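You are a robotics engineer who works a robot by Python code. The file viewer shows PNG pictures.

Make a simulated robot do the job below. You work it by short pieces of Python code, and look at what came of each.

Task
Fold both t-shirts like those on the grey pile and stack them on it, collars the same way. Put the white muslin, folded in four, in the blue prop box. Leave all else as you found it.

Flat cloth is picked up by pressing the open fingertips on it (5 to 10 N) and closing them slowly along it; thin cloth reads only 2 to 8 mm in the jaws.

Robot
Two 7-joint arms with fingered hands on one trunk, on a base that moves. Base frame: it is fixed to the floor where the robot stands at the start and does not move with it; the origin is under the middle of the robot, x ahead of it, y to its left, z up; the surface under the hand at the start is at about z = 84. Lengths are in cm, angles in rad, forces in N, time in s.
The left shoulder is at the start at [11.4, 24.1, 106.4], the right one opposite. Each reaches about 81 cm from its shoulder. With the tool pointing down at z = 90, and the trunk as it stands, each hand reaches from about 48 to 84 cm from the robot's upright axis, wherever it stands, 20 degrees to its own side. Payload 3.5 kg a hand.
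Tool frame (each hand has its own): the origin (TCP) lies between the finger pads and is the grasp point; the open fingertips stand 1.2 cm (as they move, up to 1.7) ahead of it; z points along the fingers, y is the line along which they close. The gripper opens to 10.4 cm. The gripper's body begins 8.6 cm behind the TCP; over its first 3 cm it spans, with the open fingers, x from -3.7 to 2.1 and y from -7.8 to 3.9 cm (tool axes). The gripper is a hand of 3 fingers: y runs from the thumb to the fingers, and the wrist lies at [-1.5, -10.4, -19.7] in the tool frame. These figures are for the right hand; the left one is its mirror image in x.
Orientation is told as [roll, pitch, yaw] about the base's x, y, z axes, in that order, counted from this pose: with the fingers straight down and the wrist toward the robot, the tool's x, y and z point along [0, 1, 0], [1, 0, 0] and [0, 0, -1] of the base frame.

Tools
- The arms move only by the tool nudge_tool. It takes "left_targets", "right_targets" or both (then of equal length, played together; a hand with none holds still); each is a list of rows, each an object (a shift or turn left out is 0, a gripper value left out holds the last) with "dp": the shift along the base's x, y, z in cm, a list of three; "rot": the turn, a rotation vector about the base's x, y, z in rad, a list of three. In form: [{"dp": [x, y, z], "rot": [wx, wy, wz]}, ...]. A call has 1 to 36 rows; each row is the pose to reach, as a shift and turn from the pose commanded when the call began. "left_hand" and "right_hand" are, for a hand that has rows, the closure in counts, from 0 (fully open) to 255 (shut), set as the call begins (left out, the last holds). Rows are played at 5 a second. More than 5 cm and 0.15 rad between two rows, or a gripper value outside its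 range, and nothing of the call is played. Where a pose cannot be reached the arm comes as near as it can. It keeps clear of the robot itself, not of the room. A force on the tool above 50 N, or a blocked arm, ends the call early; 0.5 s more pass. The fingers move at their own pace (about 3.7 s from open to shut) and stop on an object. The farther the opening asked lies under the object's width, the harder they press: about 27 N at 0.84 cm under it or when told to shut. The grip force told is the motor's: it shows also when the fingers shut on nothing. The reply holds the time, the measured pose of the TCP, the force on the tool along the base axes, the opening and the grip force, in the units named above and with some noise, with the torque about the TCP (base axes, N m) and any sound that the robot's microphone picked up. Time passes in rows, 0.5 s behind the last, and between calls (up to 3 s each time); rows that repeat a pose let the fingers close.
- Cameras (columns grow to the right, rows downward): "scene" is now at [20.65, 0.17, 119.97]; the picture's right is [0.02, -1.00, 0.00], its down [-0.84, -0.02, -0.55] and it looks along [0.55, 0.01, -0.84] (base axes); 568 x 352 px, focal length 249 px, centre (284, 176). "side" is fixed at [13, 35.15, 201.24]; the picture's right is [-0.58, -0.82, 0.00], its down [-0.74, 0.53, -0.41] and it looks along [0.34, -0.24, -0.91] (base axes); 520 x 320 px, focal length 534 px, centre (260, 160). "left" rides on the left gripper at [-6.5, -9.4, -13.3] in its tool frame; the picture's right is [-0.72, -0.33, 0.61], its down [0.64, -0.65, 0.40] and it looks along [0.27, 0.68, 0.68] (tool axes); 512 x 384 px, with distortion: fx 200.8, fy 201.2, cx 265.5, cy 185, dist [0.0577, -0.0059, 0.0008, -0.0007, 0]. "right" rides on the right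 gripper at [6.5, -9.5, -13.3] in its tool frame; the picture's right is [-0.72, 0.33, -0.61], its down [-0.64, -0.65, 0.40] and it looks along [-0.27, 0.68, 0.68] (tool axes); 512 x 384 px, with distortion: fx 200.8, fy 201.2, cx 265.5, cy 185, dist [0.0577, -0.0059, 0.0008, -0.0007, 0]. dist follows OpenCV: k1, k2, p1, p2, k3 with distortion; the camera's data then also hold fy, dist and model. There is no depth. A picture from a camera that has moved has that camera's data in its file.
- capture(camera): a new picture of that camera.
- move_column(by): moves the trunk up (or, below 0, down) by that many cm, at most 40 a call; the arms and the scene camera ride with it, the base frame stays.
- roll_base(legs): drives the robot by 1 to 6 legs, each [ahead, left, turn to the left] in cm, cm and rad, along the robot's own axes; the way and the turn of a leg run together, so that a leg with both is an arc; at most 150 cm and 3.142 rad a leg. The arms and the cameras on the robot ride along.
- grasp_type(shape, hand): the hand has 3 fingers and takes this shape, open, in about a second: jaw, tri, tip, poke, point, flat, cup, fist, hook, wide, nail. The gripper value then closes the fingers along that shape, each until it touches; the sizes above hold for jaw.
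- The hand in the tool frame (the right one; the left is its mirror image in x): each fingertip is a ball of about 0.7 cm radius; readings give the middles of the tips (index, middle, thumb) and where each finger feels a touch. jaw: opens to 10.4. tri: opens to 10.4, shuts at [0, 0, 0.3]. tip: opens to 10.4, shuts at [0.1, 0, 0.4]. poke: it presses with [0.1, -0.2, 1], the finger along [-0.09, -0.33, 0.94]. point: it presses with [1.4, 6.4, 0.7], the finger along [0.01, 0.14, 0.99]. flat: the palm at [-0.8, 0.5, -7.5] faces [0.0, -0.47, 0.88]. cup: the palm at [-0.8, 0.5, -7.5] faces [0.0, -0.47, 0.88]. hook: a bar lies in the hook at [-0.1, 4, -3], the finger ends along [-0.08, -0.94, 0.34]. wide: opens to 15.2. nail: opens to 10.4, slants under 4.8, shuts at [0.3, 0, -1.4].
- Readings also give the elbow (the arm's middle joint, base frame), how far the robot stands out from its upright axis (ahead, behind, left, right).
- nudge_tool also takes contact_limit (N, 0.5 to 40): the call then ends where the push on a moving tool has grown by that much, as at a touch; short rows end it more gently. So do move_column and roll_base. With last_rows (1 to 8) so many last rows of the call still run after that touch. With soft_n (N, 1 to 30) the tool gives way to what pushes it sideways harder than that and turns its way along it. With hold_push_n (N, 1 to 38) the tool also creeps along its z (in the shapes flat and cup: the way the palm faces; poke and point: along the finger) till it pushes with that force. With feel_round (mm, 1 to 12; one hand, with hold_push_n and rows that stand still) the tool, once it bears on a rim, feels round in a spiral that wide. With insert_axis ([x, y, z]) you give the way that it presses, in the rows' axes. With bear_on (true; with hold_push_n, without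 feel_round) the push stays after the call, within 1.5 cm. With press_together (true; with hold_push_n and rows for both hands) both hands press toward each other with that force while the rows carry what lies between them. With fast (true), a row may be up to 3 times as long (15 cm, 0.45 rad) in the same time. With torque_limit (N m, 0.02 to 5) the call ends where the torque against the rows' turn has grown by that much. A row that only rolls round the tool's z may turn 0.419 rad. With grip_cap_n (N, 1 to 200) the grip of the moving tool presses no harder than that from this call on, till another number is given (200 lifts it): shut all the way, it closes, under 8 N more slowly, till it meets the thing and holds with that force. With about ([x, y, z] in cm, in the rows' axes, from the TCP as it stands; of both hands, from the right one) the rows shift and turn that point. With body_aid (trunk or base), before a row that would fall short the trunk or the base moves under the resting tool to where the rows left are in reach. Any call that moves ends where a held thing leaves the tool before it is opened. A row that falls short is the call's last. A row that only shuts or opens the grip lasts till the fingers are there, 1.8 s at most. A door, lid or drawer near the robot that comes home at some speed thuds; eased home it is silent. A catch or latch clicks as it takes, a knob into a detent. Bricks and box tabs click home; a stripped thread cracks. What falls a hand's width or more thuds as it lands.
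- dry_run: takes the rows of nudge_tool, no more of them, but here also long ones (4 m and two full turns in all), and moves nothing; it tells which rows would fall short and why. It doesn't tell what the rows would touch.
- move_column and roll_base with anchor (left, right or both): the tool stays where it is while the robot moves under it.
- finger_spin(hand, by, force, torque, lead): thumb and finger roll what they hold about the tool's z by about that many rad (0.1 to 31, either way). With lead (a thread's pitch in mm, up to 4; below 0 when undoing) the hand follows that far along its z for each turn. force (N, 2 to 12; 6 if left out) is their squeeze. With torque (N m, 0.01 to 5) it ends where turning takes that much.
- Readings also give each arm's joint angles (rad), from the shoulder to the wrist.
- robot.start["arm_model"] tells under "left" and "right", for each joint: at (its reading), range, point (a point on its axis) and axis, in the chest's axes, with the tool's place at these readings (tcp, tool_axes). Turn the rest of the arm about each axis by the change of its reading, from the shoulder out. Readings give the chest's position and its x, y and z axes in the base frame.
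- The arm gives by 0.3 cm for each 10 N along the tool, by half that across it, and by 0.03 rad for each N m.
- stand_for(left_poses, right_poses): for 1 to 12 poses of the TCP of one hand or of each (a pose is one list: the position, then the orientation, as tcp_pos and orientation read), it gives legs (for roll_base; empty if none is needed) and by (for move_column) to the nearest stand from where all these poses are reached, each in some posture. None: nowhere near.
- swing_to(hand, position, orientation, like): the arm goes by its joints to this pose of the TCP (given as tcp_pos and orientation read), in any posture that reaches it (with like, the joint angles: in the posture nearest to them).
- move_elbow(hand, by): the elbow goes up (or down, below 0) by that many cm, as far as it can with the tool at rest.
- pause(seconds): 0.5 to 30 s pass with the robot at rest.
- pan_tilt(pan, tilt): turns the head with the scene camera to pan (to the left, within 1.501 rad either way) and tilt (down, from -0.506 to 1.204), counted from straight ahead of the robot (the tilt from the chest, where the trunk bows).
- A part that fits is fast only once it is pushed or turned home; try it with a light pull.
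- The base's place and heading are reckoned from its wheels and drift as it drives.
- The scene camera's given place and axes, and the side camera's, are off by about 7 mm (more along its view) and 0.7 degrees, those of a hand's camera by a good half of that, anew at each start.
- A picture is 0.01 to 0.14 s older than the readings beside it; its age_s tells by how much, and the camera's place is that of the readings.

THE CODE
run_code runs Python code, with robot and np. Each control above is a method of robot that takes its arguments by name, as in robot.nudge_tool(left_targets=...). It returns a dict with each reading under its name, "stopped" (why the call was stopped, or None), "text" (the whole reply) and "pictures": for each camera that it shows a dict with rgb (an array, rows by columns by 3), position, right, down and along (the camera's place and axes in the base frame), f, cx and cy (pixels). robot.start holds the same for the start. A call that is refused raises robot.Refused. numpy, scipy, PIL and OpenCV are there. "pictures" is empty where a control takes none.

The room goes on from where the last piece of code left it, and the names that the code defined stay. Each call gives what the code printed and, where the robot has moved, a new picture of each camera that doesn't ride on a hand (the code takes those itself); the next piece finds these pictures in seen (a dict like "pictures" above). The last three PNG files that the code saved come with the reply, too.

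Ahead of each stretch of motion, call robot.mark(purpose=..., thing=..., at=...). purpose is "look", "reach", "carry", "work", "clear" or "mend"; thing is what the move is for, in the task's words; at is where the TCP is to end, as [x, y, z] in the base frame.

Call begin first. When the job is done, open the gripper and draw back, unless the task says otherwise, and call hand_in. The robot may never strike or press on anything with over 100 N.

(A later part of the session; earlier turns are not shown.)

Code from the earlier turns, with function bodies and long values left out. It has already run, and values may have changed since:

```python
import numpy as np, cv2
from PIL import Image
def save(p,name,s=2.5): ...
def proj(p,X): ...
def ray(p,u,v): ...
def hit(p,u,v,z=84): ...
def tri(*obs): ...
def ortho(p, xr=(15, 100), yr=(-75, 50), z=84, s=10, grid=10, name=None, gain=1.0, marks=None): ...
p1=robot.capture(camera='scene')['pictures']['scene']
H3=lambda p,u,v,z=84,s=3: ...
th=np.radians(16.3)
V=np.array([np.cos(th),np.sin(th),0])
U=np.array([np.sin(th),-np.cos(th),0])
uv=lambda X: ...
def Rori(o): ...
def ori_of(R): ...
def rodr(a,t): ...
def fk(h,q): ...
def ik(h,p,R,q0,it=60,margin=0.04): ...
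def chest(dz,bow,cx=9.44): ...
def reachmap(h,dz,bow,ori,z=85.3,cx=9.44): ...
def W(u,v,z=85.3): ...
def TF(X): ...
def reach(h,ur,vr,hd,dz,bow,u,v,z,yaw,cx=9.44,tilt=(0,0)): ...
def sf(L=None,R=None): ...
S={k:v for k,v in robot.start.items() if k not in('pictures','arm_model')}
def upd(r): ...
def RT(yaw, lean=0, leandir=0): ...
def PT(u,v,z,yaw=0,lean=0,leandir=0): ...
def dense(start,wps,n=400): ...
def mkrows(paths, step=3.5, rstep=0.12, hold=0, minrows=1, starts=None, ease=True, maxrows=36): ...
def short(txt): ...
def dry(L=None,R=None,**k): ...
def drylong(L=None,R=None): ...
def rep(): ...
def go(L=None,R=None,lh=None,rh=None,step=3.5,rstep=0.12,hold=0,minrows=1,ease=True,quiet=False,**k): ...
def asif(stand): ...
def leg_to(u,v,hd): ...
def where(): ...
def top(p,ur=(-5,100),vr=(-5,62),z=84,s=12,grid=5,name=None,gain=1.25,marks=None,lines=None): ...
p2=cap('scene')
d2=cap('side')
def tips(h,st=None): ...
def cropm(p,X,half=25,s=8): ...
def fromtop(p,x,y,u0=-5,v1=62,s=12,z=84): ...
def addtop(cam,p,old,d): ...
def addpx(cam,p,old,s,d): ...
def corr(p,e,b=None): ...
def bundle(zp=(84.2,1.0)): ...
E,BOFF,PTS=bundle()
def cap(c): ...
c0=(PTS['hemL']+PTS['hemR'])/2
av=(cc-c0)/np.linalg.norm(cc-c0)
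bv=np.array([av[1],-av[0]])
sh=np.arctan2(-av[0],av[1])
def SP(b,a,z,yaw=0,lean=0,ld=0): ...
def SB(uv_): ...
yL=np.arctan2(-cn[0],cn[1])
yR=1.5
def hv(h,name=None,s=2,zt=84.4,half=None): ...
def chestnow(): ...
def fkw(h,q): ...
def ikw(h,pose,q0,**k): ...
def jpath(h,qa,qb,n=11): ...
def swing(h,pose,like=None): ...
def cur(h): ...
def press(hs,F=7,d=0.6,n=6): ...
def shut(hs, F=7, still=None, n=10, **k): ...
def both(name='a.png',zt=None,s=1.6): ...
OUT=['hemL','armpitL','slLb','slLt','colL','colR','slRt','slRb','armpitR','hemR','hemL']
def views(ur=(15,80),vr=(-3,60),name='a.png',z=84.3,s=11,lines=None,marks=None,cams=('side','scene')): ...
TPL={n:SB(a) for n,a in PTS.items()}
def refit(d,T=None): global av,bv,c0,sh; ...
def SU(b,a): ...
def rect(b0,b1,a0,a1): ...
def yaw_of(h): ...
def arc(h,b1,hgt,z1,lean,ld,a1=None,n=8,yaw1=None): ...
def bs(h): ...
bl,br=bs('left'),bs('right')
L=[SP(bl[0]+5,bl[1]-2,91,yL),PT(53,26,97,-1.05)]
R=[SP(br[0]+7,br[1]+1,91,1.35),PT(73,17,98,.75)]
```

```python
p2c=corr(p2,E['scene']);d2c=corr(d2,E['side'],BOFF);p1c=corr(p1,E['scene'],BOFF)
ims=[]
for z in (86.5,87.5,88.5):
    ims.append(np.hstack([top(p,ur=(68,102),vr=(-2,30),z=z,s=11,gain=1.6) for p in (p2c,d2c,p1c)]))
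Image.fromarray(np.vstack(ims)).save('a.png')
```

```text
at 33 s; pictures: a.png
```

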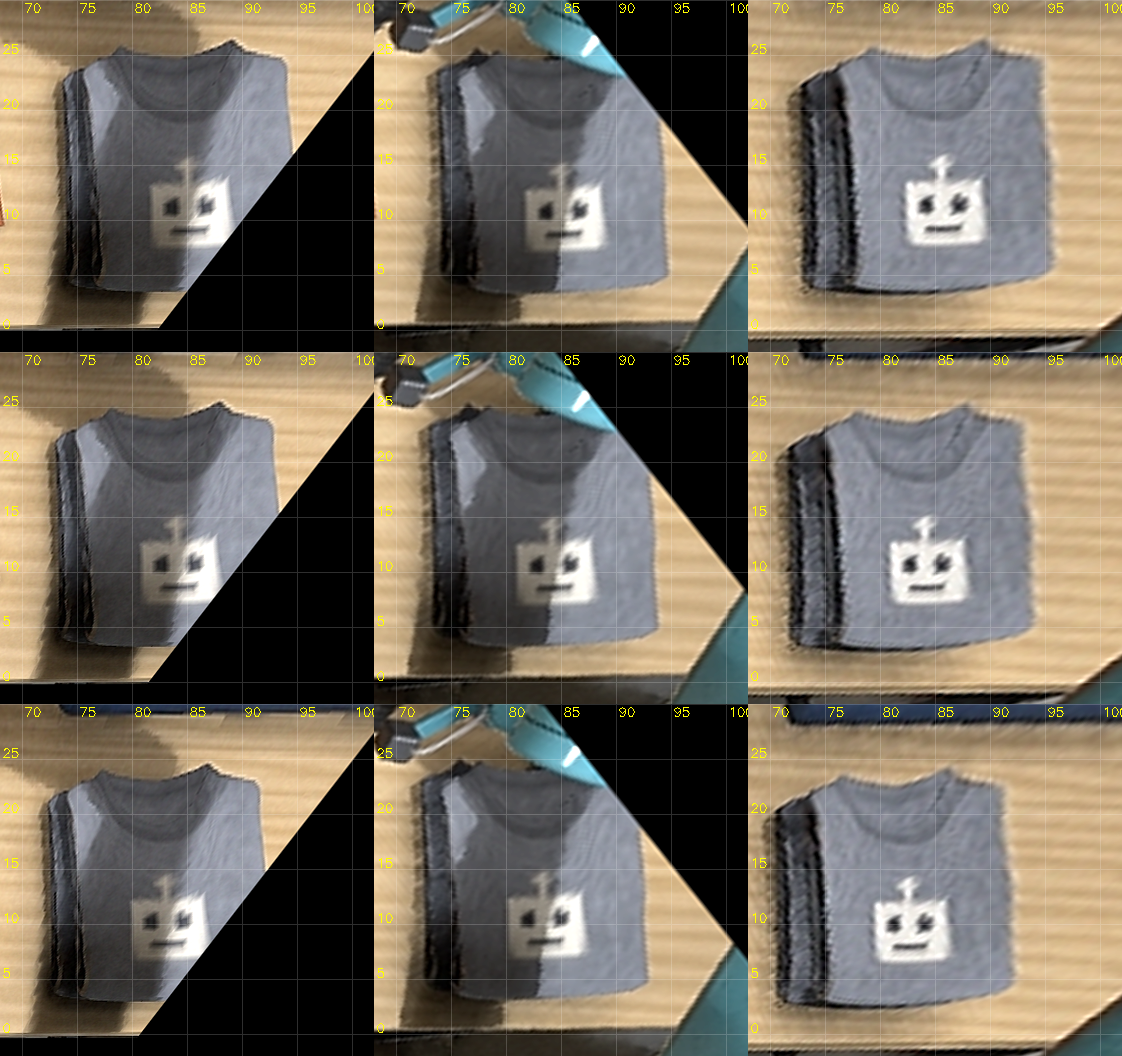

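```python
gL=np.array([14.3,2.0]);yL=-1.45
gRr=SB((70.2,41.0));yR=0.55-sh;print(gRr)
L=[PT(60,17,95,-1.25),SP(gL[0]-.5,gL[1]+.3,90,yL),SP(*gL,87.5,yL)]
R=[PT(70,32,98,.6),SP(gRr[0]-.7,gRr[1]-.5,93,yR),SP(*gRr,87.5,yR)]
r=drylong(L+[SP(*gL,85.2,yL),SP(9.5,2,89,yL,.2,-np.pi/2),SP(5.5,2,87,yL,.4,-np.pi/2),SP(2,2,87,yL,.2,-np.pi/2)],R+[SP(*gRr,85.2,yR),SP(9.5,gRr[1],95,yR+.2,.1,-np.pi/2),SP(-2,gRr[1],87,yR+.4,.2,-np.pi/2),SP(-5,gRr[1],87,yR+.4)])
if 'every row' in r['text']:
    robot.mark(purpose='reach',thing='orange t-shirt, right sleeve and hem corner',at=[float(a) for a in SP(*gRr,85.2)[0]])
    go(L,R);both(zt=84.3)
```

```text
[22.07053856 31.60247724]
every row is in reach
left uvz [65.4 10.8 87.5] rpy [-0.    0.01 -1.36] F [0.5, -0.6, 0.3] w 2.73 gF 0.1 q [ 1.76  0.04 -1.47  1.87  1.23 -1.11  0.51] elb [ 27.  14. 104.]
right uvz [70.1 40.9 87.5] rpy [0.   0.   0.55] F [0.8, 0.2, 0.0] w 2.5 gF 0.0 q [ 1.75  0.7  -1.4   1.35  1.42 -1.03  0.11] elb [ 91.   9. 105.]
t 35.2 stopped None
  > left joints allow a turn about the tool's z of: [1.571, -1.571]
  > right joints allow a turn about the tool's z of: [2.094, -0.873]
at 35 s; pictures: scene, side, a.png
```

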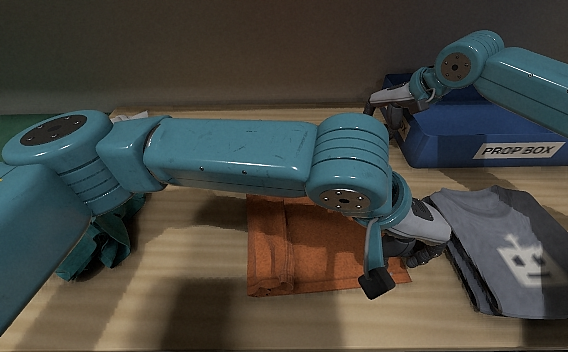

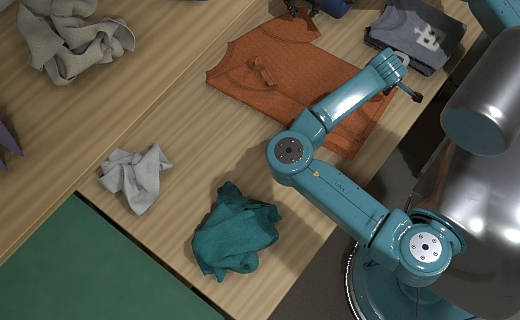

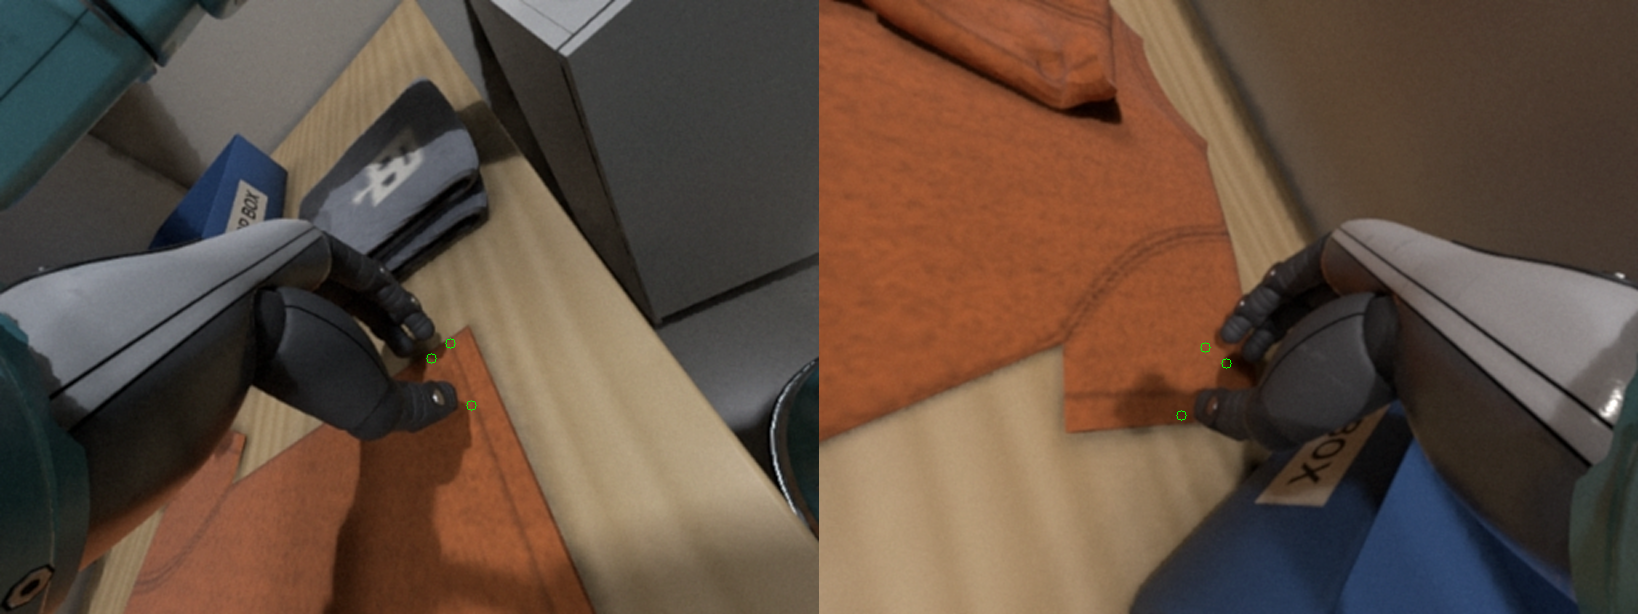

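```python
def press(hs,F=6,d=0.6,n=4):
    m=int(np.ceil(d/0.7));rows=[{'dp':[0,0,-d*min(1,(i+1)/m)],'rot':[0,0,0]} for i in range(m+n)]
    upd(robot.nudge_tool(**{h+'_targets':rows for h in hs},hold_push_n=F))
press(['left','right'],d=1.3,n=4);print(S['left_force'],S['right_force'],S['left_tcp_pos'],S['right_tcp_pos'])
shut(['left','right'],F=6,still={'left':-1,'right':1},n=8)
both();views(name='b.png',lines=[rect(-8,9.2,0,44)])
print(bs('left'),bs('right'))
```

```text
[0.4, 0.4, 6.2] [0.6, -0.8, 4.8] [52.26, -33.05, 85.29] [82.56, -29.11, 85.33]
left uvz [64.2 10.5 85.1] rpy [ 0.    0.   -1.36] F [0.7, -0.2, 4.9] w 0.0 gF 27.1 q [ 1.71  0.08 -1.51  1.92  1.17 -1.09  0.52] elb [ 26.  14. 103.]
right uvz [69.5 42.  85.1] rpy [0.   0.   0.55] F [0.3, -0.9, 6.0] w 0.0 gF 26.5 q [ 1.71  0.66 -1.4   1.28  1.4  -0.99  0.09] elb [ 90.  10. 104.]
t 38.8 stopped None
  > left_mean force: [0.74, -1.09, 6.44]
  > right_mean force: [-0.09, -0.42, 6.25]
  > left joints allow a turn about the tool's z of: [1.745, -1.571]
  > right joints allow a turn about the tool's z of: [2.094, -0.873]
[13.14134669  1.8070255 ] [21.50549739 32.66542927]
at 40 s; pictures: scene, side, a.png, b.png
```

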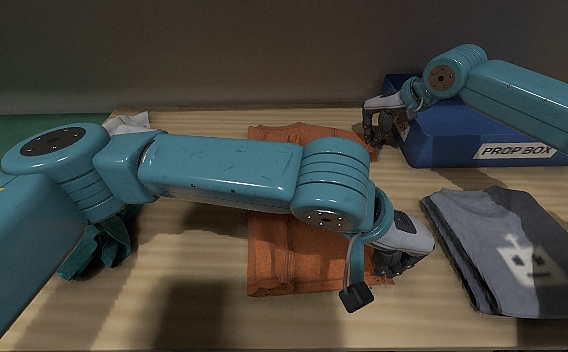

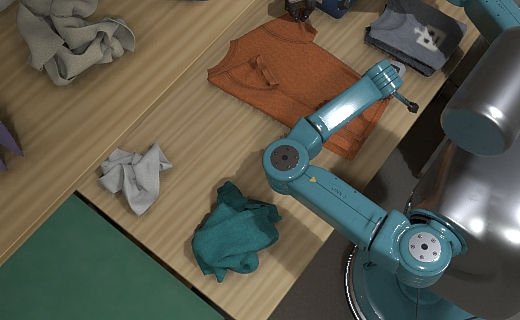

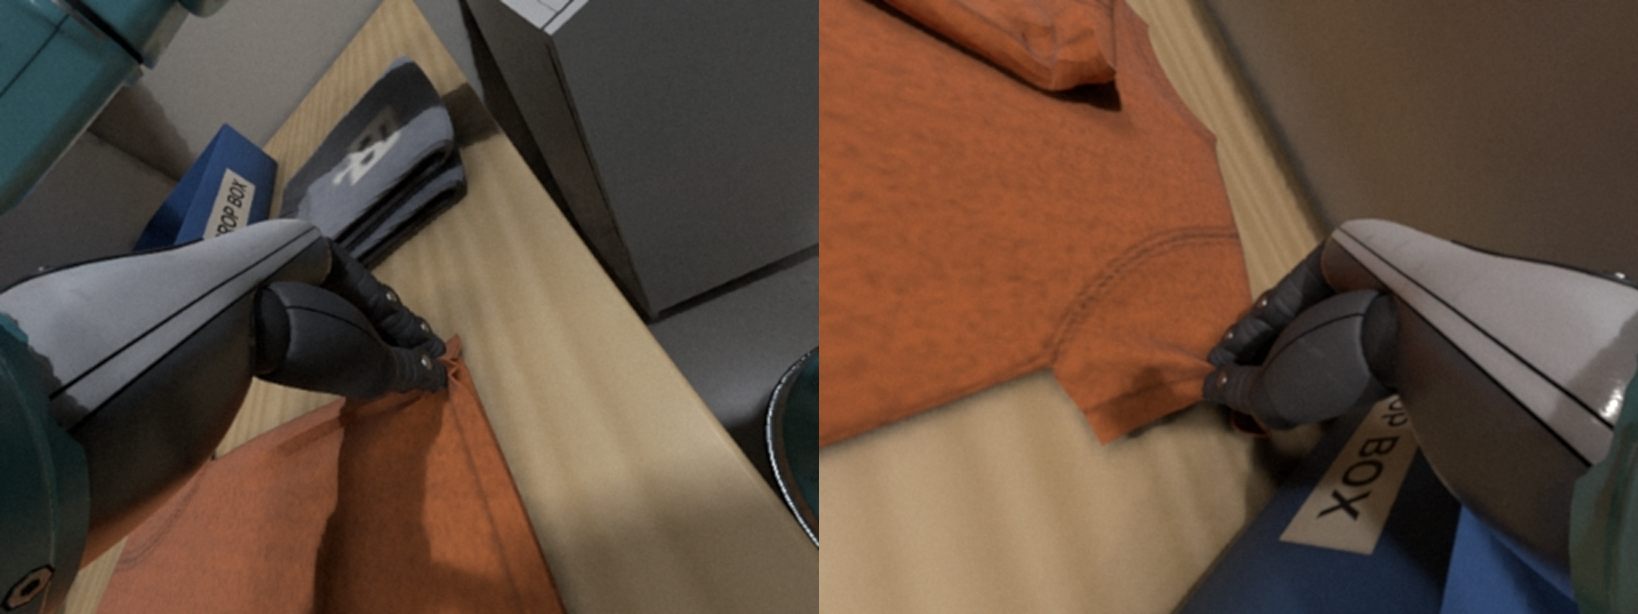

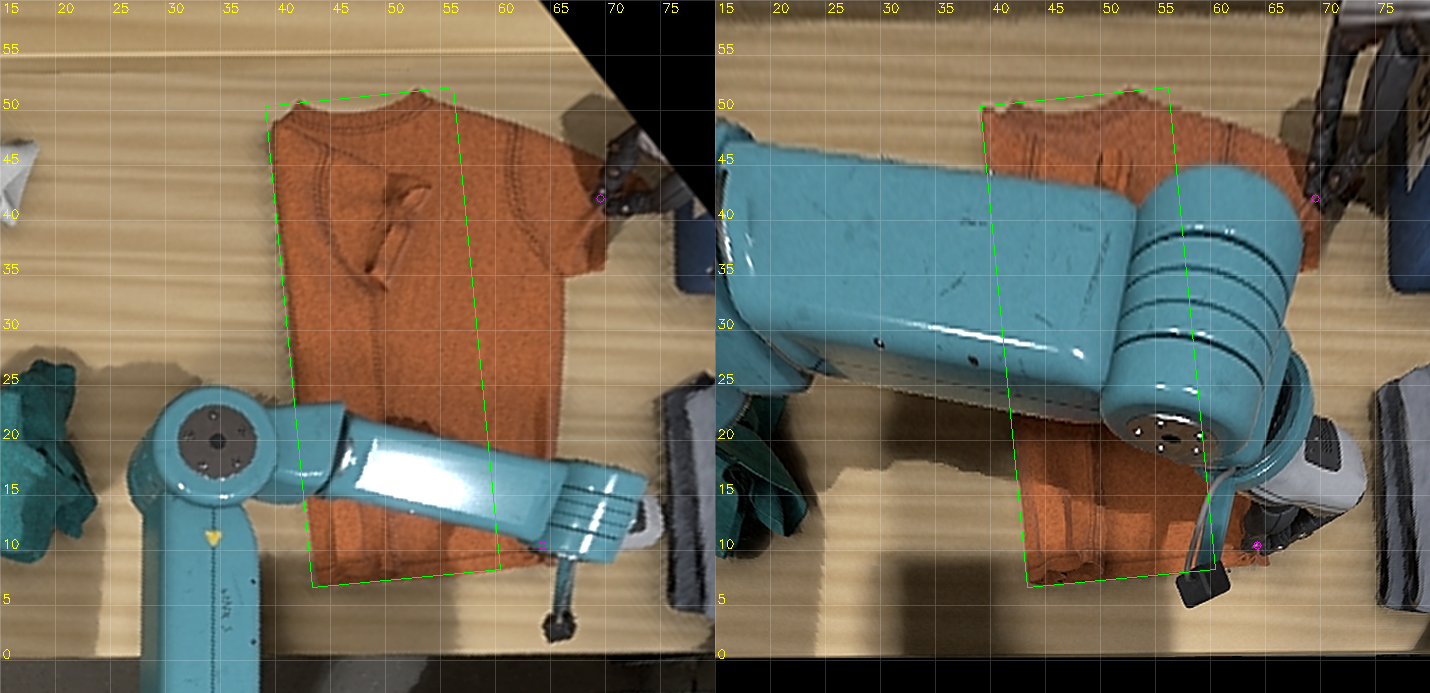

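```python
L=arc('left',7.4,2.4,87.0,.4,-np.pi/2);R=arc('right',-0.3,7.8,87.5,.3,-np.pi/2,yaw1=yR+.3)
robot.mark(purpose='work',thing='fold orange t-shirt, right side',at=[float(a) for a in R[-1][0]])
r=dry(L,R,step=2.0)
if 'every row' in r['text']:
    go(L,R,step=2.0)
    views(lines=[rect(-7.6,9.8,0,44)]);both('b.png')
```

```text
18 rows: every row is in reach
left uvz [58.5 10.  87. ] rpy [-0.05 -0.39 -1.34] F [0.3, -0.1, 0.2] w 0.0 gF 26.4 q [ 1.47  0.51 -1.42  2.28  0.9  -0.77  0.52] elb [14. 10. 97.]
right uvz [47.8 39.9 87.4] rpy [-0.23  0.2   0.83] F [0.7, -1.0, -0.7] w 0.0 gF 26.7 q [ 1.86 -0.   -1.52  0.91  1.31 -1.19  0.04] elb [ 71.  14. 107.]
t 44.0 stopped None
  > left joints allow a turn about the tool's z of: [0.349, -0.524]
  > right joints allow a turn about the tool's z of: [1.222, -0.349]
at 44 s; pictures: scene, side, a.png, b.png
```

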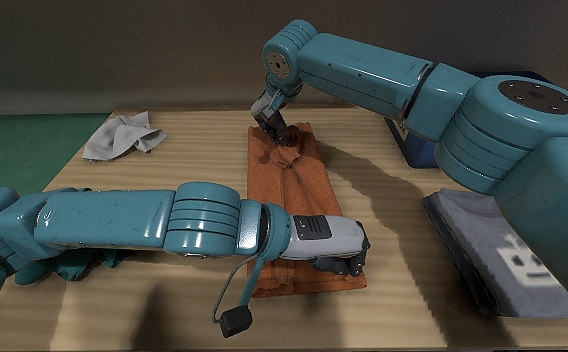

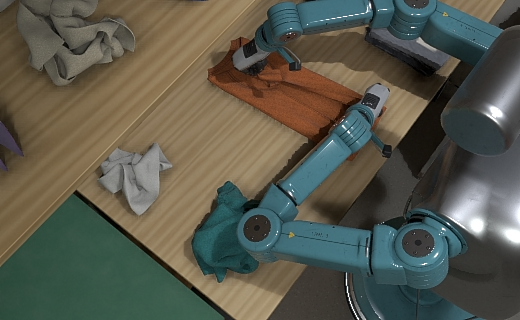

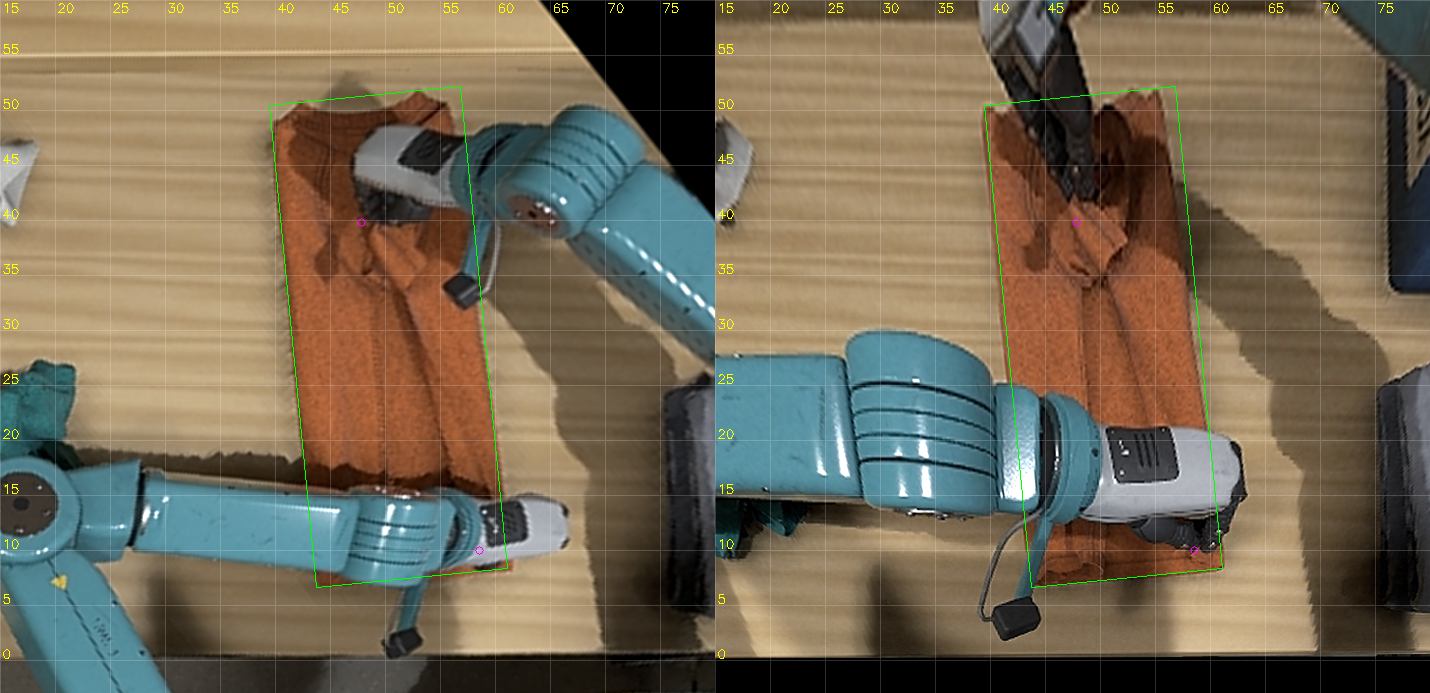

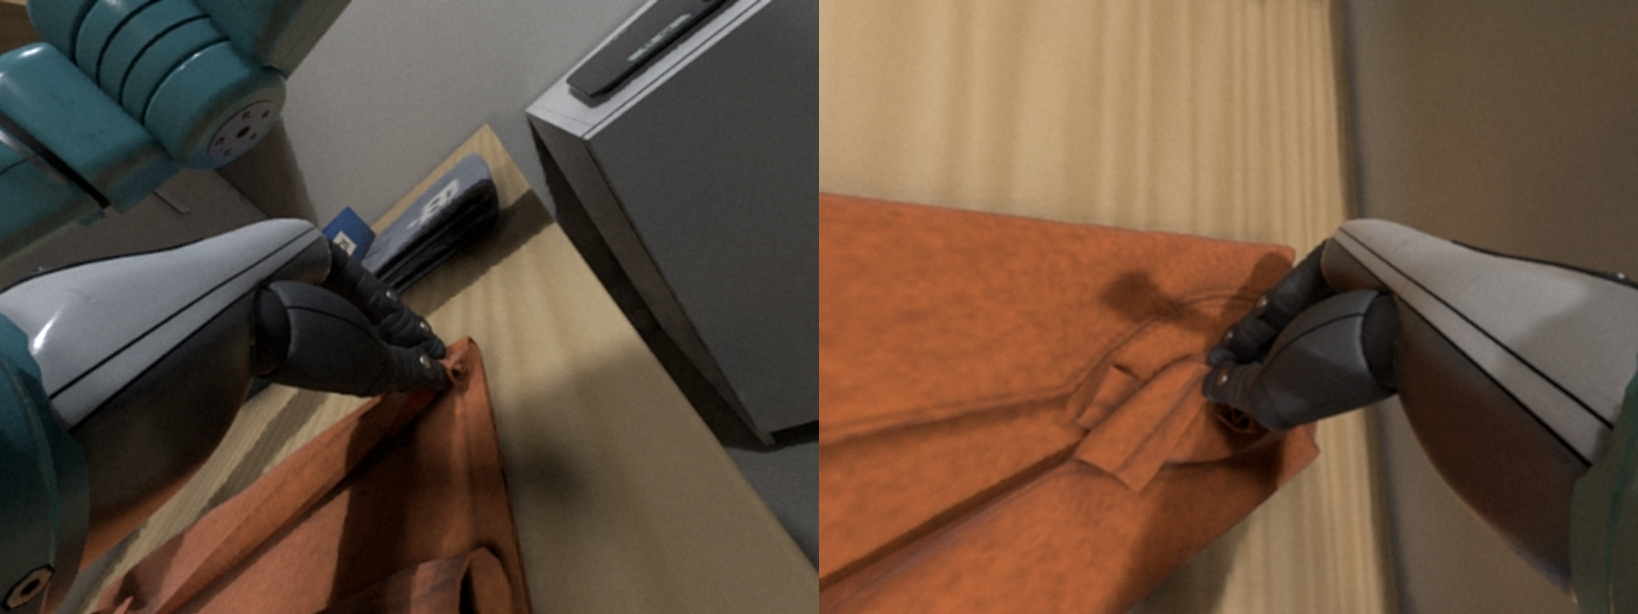

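```python
bl,br=bs('left'),bs('right');yr=yaw_of('right')
robot.mark(purpose='clear',thing='orange t-shirt',at=[float(a) for a in PT(66,34,96)[0]])
go([SP(bl[0]-1.0,bl[1],86.8,yL,.4,-np.pi/2)],[SP(br[0]+.6,br[1],87.0,yr,.3,-np.pi/2)],minrows=2,quiet=True)
bl,br=bs('left'),bs('right')
L=[SP(bl[0]-1.5,bl[1],86.7,yL,.35,-np.pi/2),SP(bl[0]-4.5,bl[1],86.6,yL,.2,-np.pi/2)]
R=[SP(br[0]-1.0,br[1]+.5,87.2,yr,.2,-np.pi/2),SP(br[0]-3.5,br[1]+1.2,87.3,yr,.05,-np.pi/2)]
go(L,R,lh=190,rh=190,minrows=8,ease=False,quiet=True)
L=[SP(bl[0]-7,bl[1]+2,91,-1.3),PT(33,22,97,-.6)]
R=[SP(br[0]-3.5,br[1]+1,92,yr),PT(65,33,97,.6)]
go(L,R)
views(lines=[rect(-7.6,9.8,0,44)]);both('b.png')
```

```text
left uvz [32.9 22.1 97. ] rpy [-0.01  0.   -0.6 ] F [1.0, -0.3, 0.8] w 2.75 gF 0.1 q [ 1.91  1.   -1.27  2.17  1.46 -1.3   0.6 ] elb [  2.   2. 109.]
right uvz [65. 33. 97.] rpy [0.  0.  0.6] F [0.2, 0.4, 0.2] w 2.79 gF 0.0 q [ 1.9   0.76 -1.32  1.7   1.43 -1.26  0.37] elb [ 93.   8. 109.]
t 49.7 stopped None
  > left joints allow a turn about the tool's z of: [3.316, -2.967]
  > right joints allow a turn about the tool's z of: [2.618, -1.571]
at 50 s; pictures: scene, side, a.png, b.png
```

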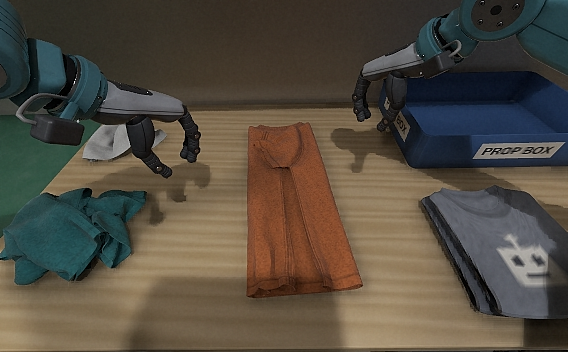

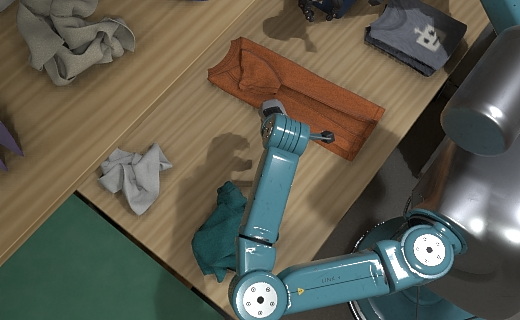

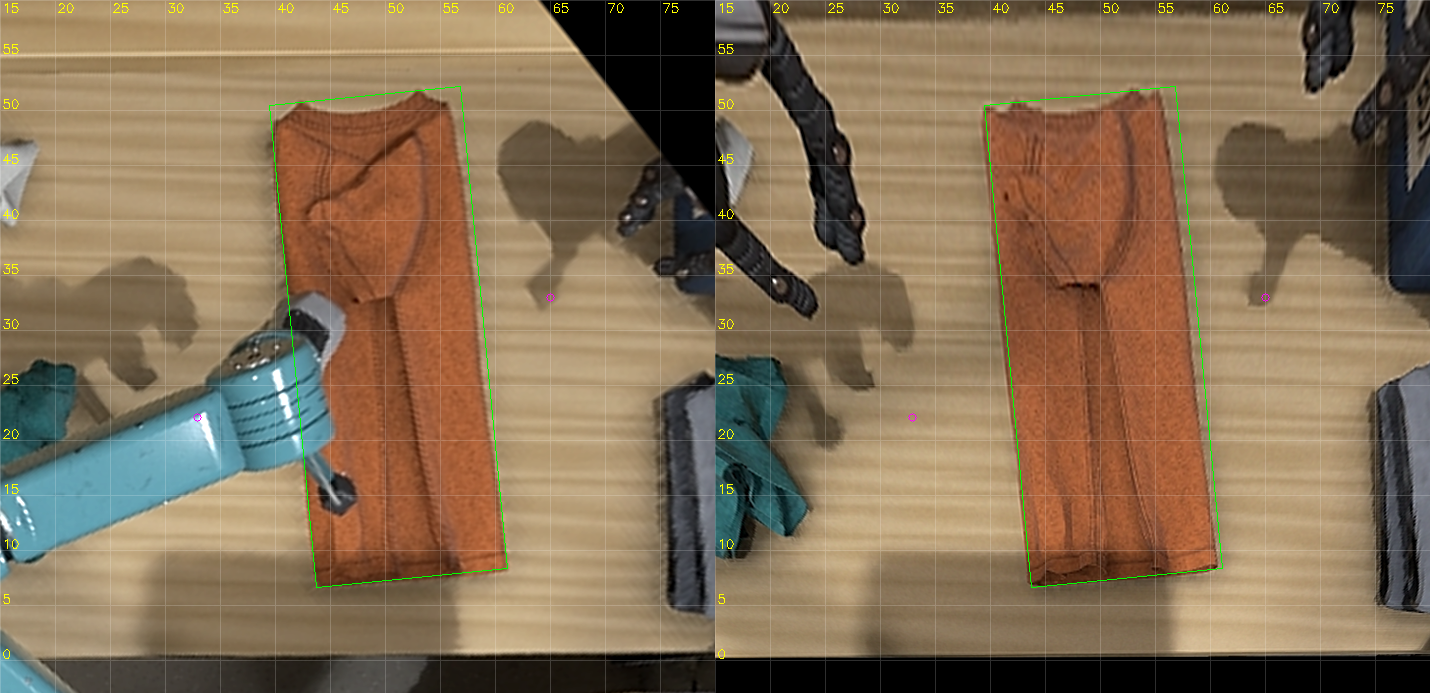

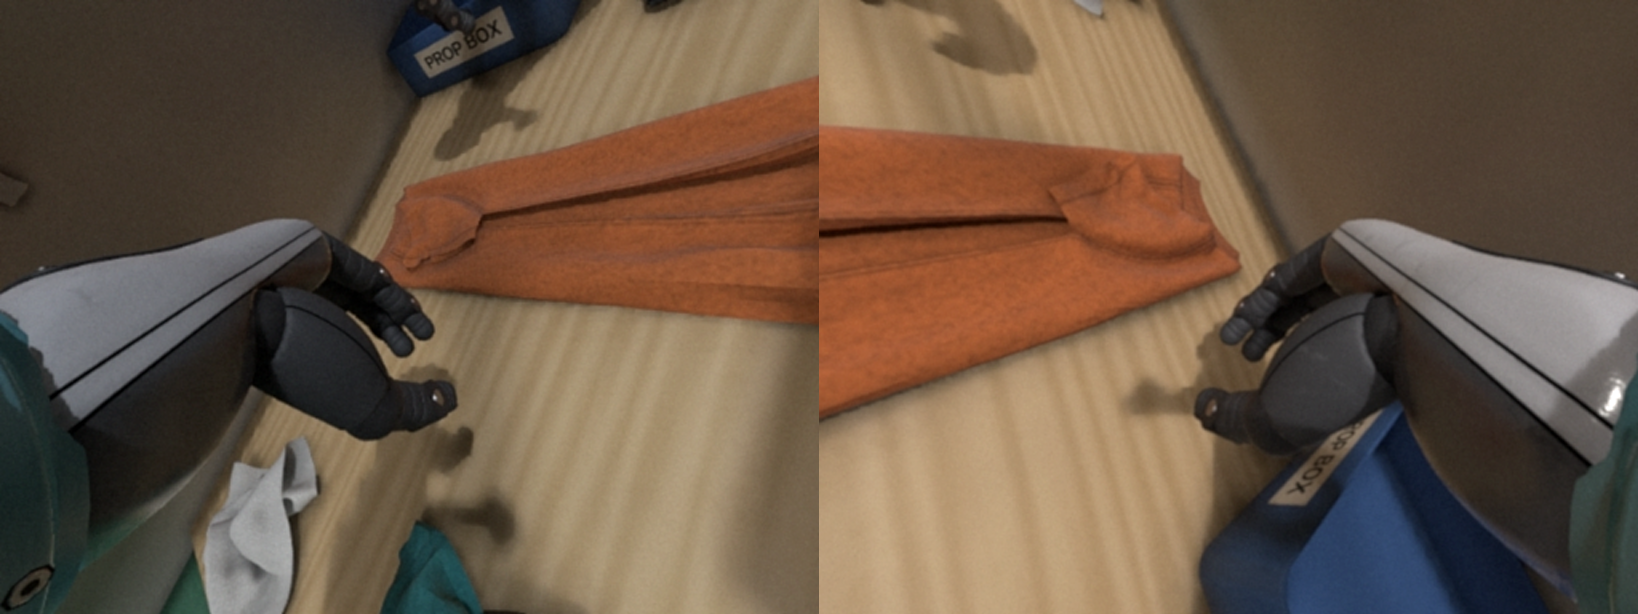

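```python
GL=(41.8,47.7);GR=(54.3,48.7);yL=-.3;yR=.5
def hf(e,lean,dy=0,back=0):
    f=asif((49.5,-27.4-back,0.008))
    L=[PT(*GL,91,yL),PT(*GL,85.4,yL),PT(44,29,99,yL-dy/2,lean/2,sh)]+f([PT(45.6,e,87.5,yL-dy,lean,sh),PT(46.1,e-4.5,87,yL-dy,lean/2,sh)])
    R=[PT(*GR,91,yR),PT(*GR,85.4,yR),PT(56.5,30,99,yR+dy/2,lean/2,sh)]+f([PT(58.1,e+1,87.5,yR+dy,lean,sh),PT(58.6,e-3.5,87,yR+dy,lean/2,sh)])
    print(e,lean,dy,back);drylong(L,R)
hf(12.7,.3);hf(12.7,.3,.4);hf(12.7,0.0,.3);hf(12.7,.4,0,10);hf(12.7,.4,0,14)
```

```text
12.7 0.3 0 0
left hand would fall short: row 4, 5 (row 4: joint 4 at its end (1 is at the shoulder); short by 3.9 cm and 0.035 rad; the last pose is in reach with the trunk moved by 10.0 cm; with body_aid the robot looks for a place from which the rows are in reach)
right hand would fall short: row 4, 5 (row 4: joint 4 at its end (1 is at the shoulder); short by 6.1 cm and 0.052 rad; the last pose is in reach with the trunk moved by 15.0 cm; with body_aid the robot looks for a place from which the rows are in reach)
12.7 0.3 0.4 0
left hand would fall short: row 4, 5 (row 4: joint 4 at its end (1 is at the shoulder); short by 4.1 cm and 0.052 rad; the last pose is in reach with the trunk moved by 10.0 cm; with body_aid the robot looks for a place from which the rows are in reach)
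right hand would fall short: row 4, 5 (row 4: joint 4 at its end (1 is at the shoulder); short by 4.4 cm and 0.052 rad; the last pose is in reach with the trunk moved by 10.0 cm; with body_aid the robot looks for a place from which the rows are in reach)
12.7 0.0 0.3 0
left hand would fall short: row 5 (row 5: joint 4 at its end (1 is at the shoulder); short by 3.1 cm and 0.0 rad; the last pose is in reach with the trunk moved by 10.0 cm; with body_aid the robot looks for a place from which the rows are in reach)
right hand would fall short: row 5 (row 5: joint 4 at its end (1 is at the shoulder); short by 3.6 cm and 0.0 rad; the last pose is in reach with the trunk moved by 10.0 cm; with body_aid the robot looks for a place from which the rows are in reach)
12.7 0.4 0 10
every row is in reach
12.7 0.4 0 14
every row is in reach
at 50 s; pictures: scene, side
```

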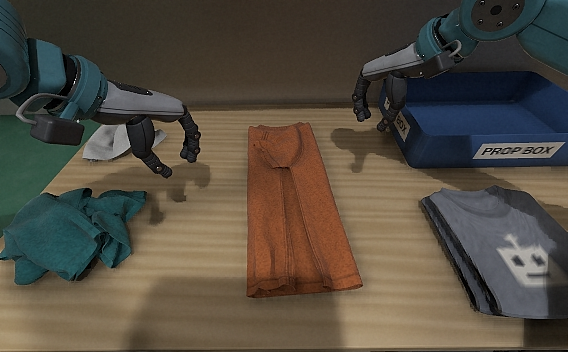

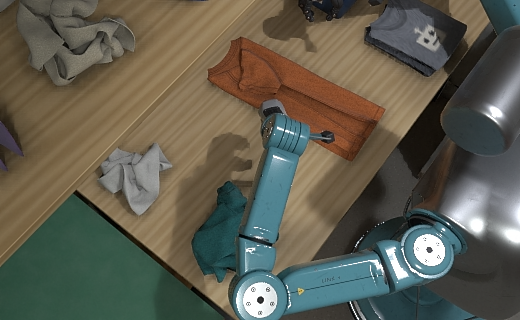

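```python
robot.mark(purpose='reach',thing='orange t-shirt, shoulders',at=[float(a) for a in W(*GL)])
L=[PT(39,40,94,yL-.1),PT(*GL,87.6,yL)];R=[PT(57,43,94,yR),PT(*GR,87.6,yR)]
r=dry(L,R)
if 'every row' in r['text']:
    go(L,R);both(zt=84.6)
```

```text
11 rows: every row is in reach
left uvz [41.9 47.6 87.6] rpy [ 0.    0.   -0.29] F [0.5, -0.2, 0.2] w 2.75 gF 0.1 q [ 1.78  0.17 -1.4   0.82  1.18 -1.05  0.39] elb [ 23.  14. 105.]
right uvz [54.3 48.7 87.6] rpy [-0.01 -0.    0.5 ] F [-0.5, -0.1, 0.2] w 2.79 gF 0.0 q [ 1.79  0.   -1.34  0.49  1.35 -0.99 -0.02] elb [ 71.  14. 106.]
t 52.5 stopped None
  > left joints allow a turn about the tool's z of: [0.349, -0.873]
  > right joints allow a turn about the tool's z of: [0.698, 0.0]
at 52 s; pictures: scene, side, a.png
```

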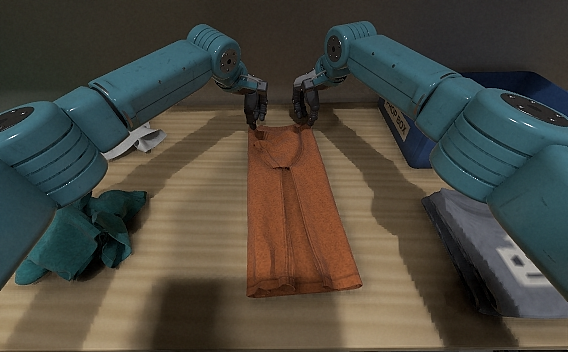

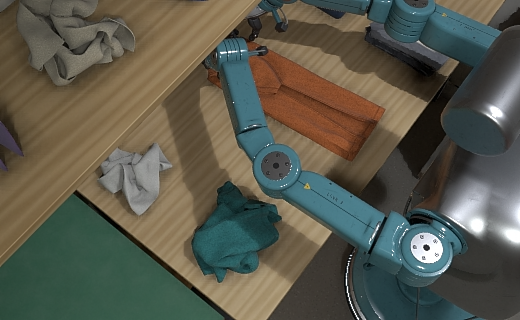

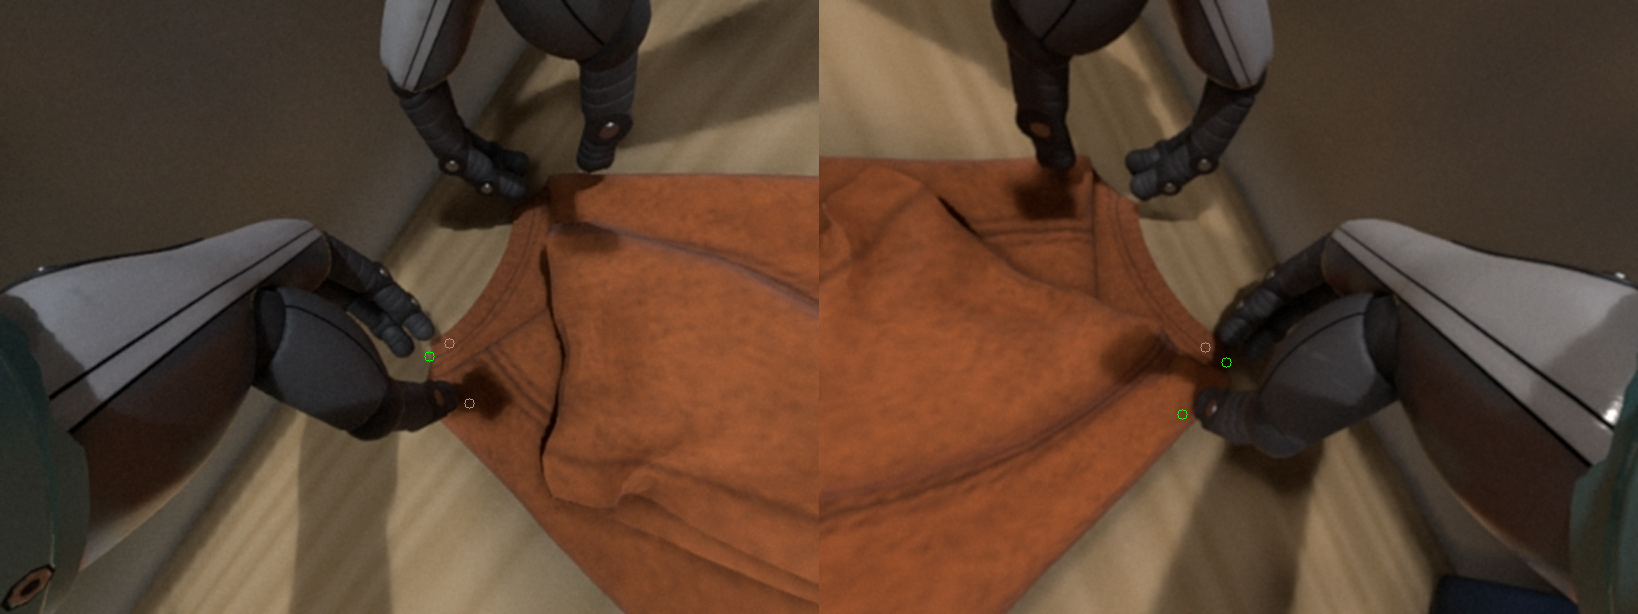

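```python
def press(hs,F=6,d=0.6,n=4,sh_=None):
    m=int(np.ceil(d/0.7));a={}
    for h in hs:
        s=(sh_ or {}).get(h,(0,0));s=s[0]*U+s[1]*V
        a[h+'_targets']=[{'dp':[float(s[0]*min(1,(i+1)/m)),float(s[1]*min(1,(i+1)/m)),-d*min(1,(i+1)/m)],'rot':[0,0,0]} for i in range(m+n)]
    upd(robot.nudge_tool(**a,hold_push_n=F))
press(['left','right'],d=1.3,n=4,sh_={'left':(0.1,-.4),'right':(-.1,-.3)});print(S['left_force'],S['right_force'],S['left_tcp_pos'],S['right_tcp_pos'])
shut(['left','right'],F=6,still={'left':-1,'right':-1},n=8)
bl,br=bs('left'),bs('right');print(bl,br)
yl,yr=yaw_of('left'),yaw_of('right')
robot.mark(purpose='work',thing='fold orange t-shirt in half',at=[float(a) for a in SP(0,6,87.5)[0]])
go([SP(bl[0],bl[1]-1.5,88,yl),SP(bl[0],bl[1]-6,93,yl,.05,0)],[SP(br[0],br[1]-1.5,88,yr),SP(br[0],br[1]-6,93,yr,.05,0)],step=2.2)
both()
```

```text
[0.3, -0.5, 4.3] [-0.9, -1.0, 6.8] [80.67, -0.34, 85.49] [85.18, -11.68, 85.54]
left uvz [41.7 46.1 85.3] rpy [ 0.  -0.  -0.3] F [1.3, -0.9, 5.0] w 0.0 gF 27.0 q [ 1.74  0.24 -1.41  0.98  1.13 -1.04  0.48] elb [ 21.  14. 104.]
right uvz [54.6 47.4 85.3] rpy [-0.01 -0.01  0.5 ] F [-1.6, 0.1, 5.8] w 0.0 gF 27.3 q [ 1.74  0.1  -1.36  0.71  1.29 -0.98  0.11] elb [ 74.  14. 104.]
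t 56.0 stopped None
  > left_mean force: [1.92, -1.06, 6.91]
  > right_mean force: [-0.16, 1.5, 6.0]
  > left joints allow a turn about the tool's z of: [0.524, -1.047]
  > right joints allow a turn about the tool's z of: [0.873, -0.175]
[-5.80384335 39.42900145] [ 7.12255765 39.48780015]
left uvz [42.1 40.1 92.8] rpy [ 0.02 -0.04 -0.29] F [0.5, -1.0, -0.9] w 0.0 gF 27.3 q [ 1.83  0.41 -1.37  1.43  1.07 -1.25  0.73] elb [ 16.  13. 107.]
right uvz [55.2 41.5 93. ] rpy [-0.02 -0.04  0.5 ] F [-0.5, -0.1, -1.2] w 0.0 gF 26.9 q [ 1.83  0.35 -1.35  1.28  1.19 -1.16  0.45] elb [ 82.  13. 107.]
t 57.9 stopped None
  > left joints allow a turn about the tool's z of: [1.222, -1.571]
  > right joints allow a turn about the tool's z of: [1.571, -0.873]
at 59 s; pictures: scene, side, a.png
```

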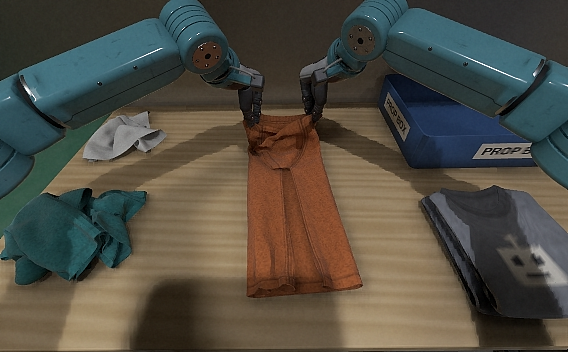

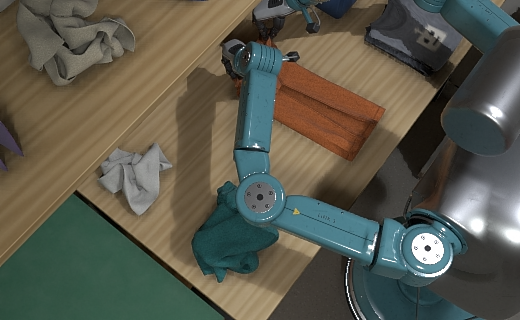

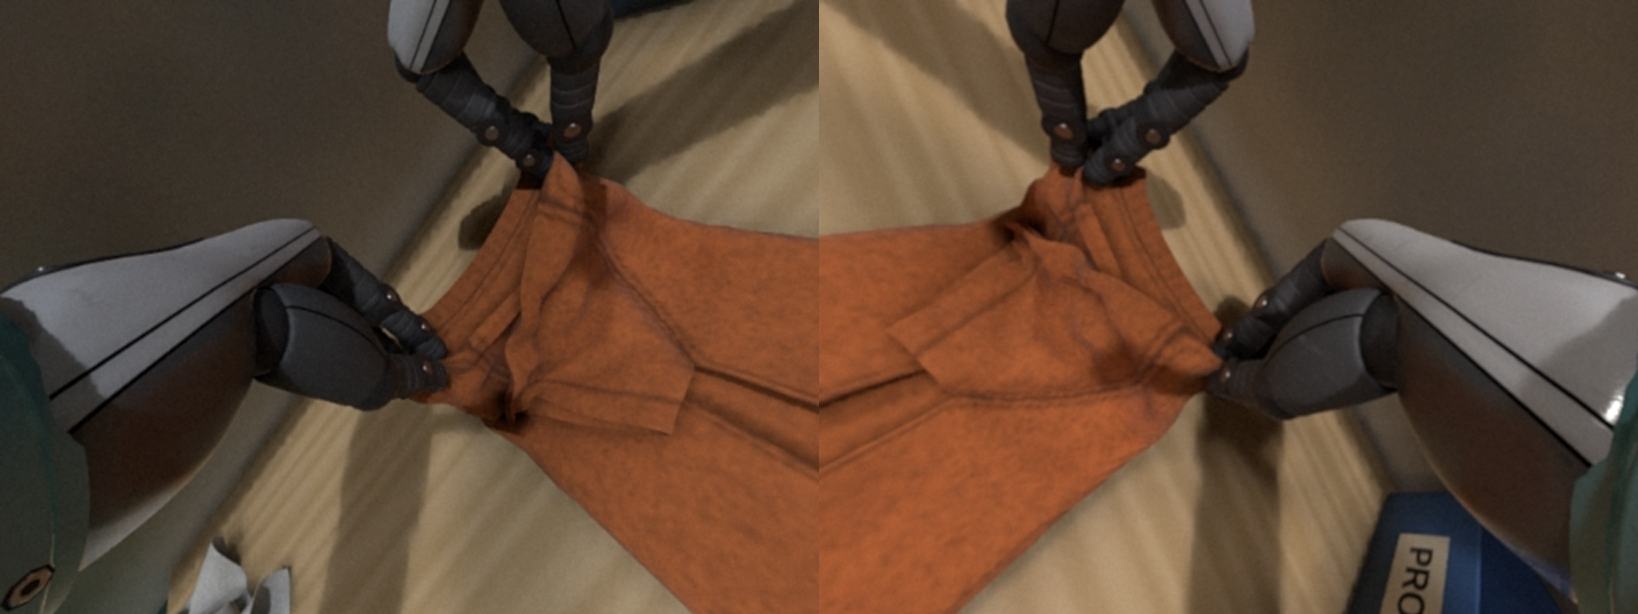

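```python
go([SP(bl[0]+.1,24,100,yl,.12,0)],[SP(br[0]+.1,24,100,yr,.12,0)],step=2.2,quiet=True)
upd(robot.move_column(by=17,anchor='both'));rep();where();print(S['trunk travel left (down, up)'])
L=[SP(bl[0]+.3,20,100,yl,.17,0),SP(bl[0]+.4,13,95,yl,.3,0),SP(bl[0]+.5,6.2,88,yl,.4,0)]
R=[SP(br[0]+.3,20,100,yr,.17,0),SP(br[0]+.4,13,95,yr,.3,0),SP(br[0]+.5,6.2,88,yr,.4,0)]
drylong(L+[SP(bl[0]+.5,1,87.3,yl,.25,0)],R+[SP(br[0]+.5,1,87.3,yr,.25,0)])
```

```text
left uvz [43.4 30.8 99.9] rpy [ 0.04 -0.11 -0.31] F [0.0, 0.6, 0.0] w 0.0 gF 26.4 q [ 1.54  0.48 -1.57  1.67  0.79 -1.11  1.04] elb [ 14.   6. 120.]
right uvz [56.2 32.  99.8] rpy [-0.05 -0.1   0.5 ] F [-0.6, 0.0, -1.1] w 0.0 gF 26.6 q [ 1.52  0.5  -1.53  1.59  0.92 -0.96  0.74] elb [ 86.   6. 120.]
t 64.4 stopped None
robot u,v,hd [ 49.6 -27.4] 0.008 chest [14.87, -27.95, 123.86] [0.9534, 0.2838, -0.1028] out [64.0, 24.0, 42.0, 42.0]
[-33.3, 42.1]
every row is in reach
at 65 s; pictures: scene, side
```

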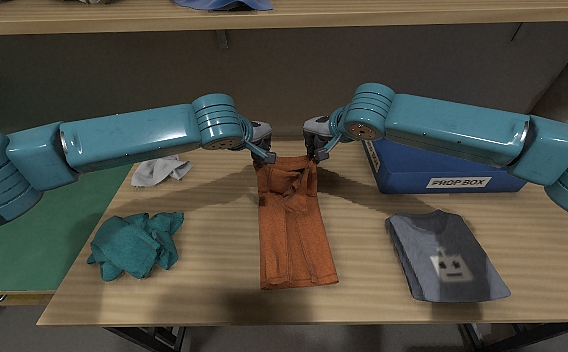

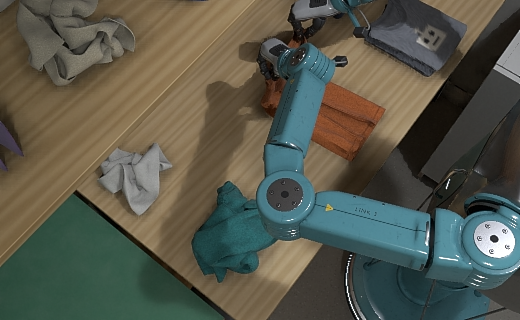

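```python
go(L,R,step=2.2)
views(ur=(30,70),vr=(-3,40),s=16,z=85,lines=[rect(-7.6,9.8,0,21.6)]);both('b.png')
```

```text
left uvz [45.4 13.  88.1] rpy [ 0.16 -0.37 -0.33] F [0.8, -0.1, -0.8] w 0.0 gF 27.1 q [ 1.15  0.47 -1.91  2.18 -0.18 -1.58  1.58] elb [ 15.   2. 109.]
right uvz [58.4 14.2 88.1] rpy [-0.16 -0.37  0.54] F [-1.0, 0.4, -1.7] w 0.0 gF 27.0 q [ 1.    0.76 -1.71  2.24 -0.24 -1.17  1.32] elb [ 93.  -3. 109.]
t 67.9 stopped None
  > left joints allow a turn about the tool's z of: [1.571, -1.222]
  > right joints allow a turn about the tool's z of: [1.745, -1.396]
at 70 s; pictures: scene, side, a.png, b.png
```

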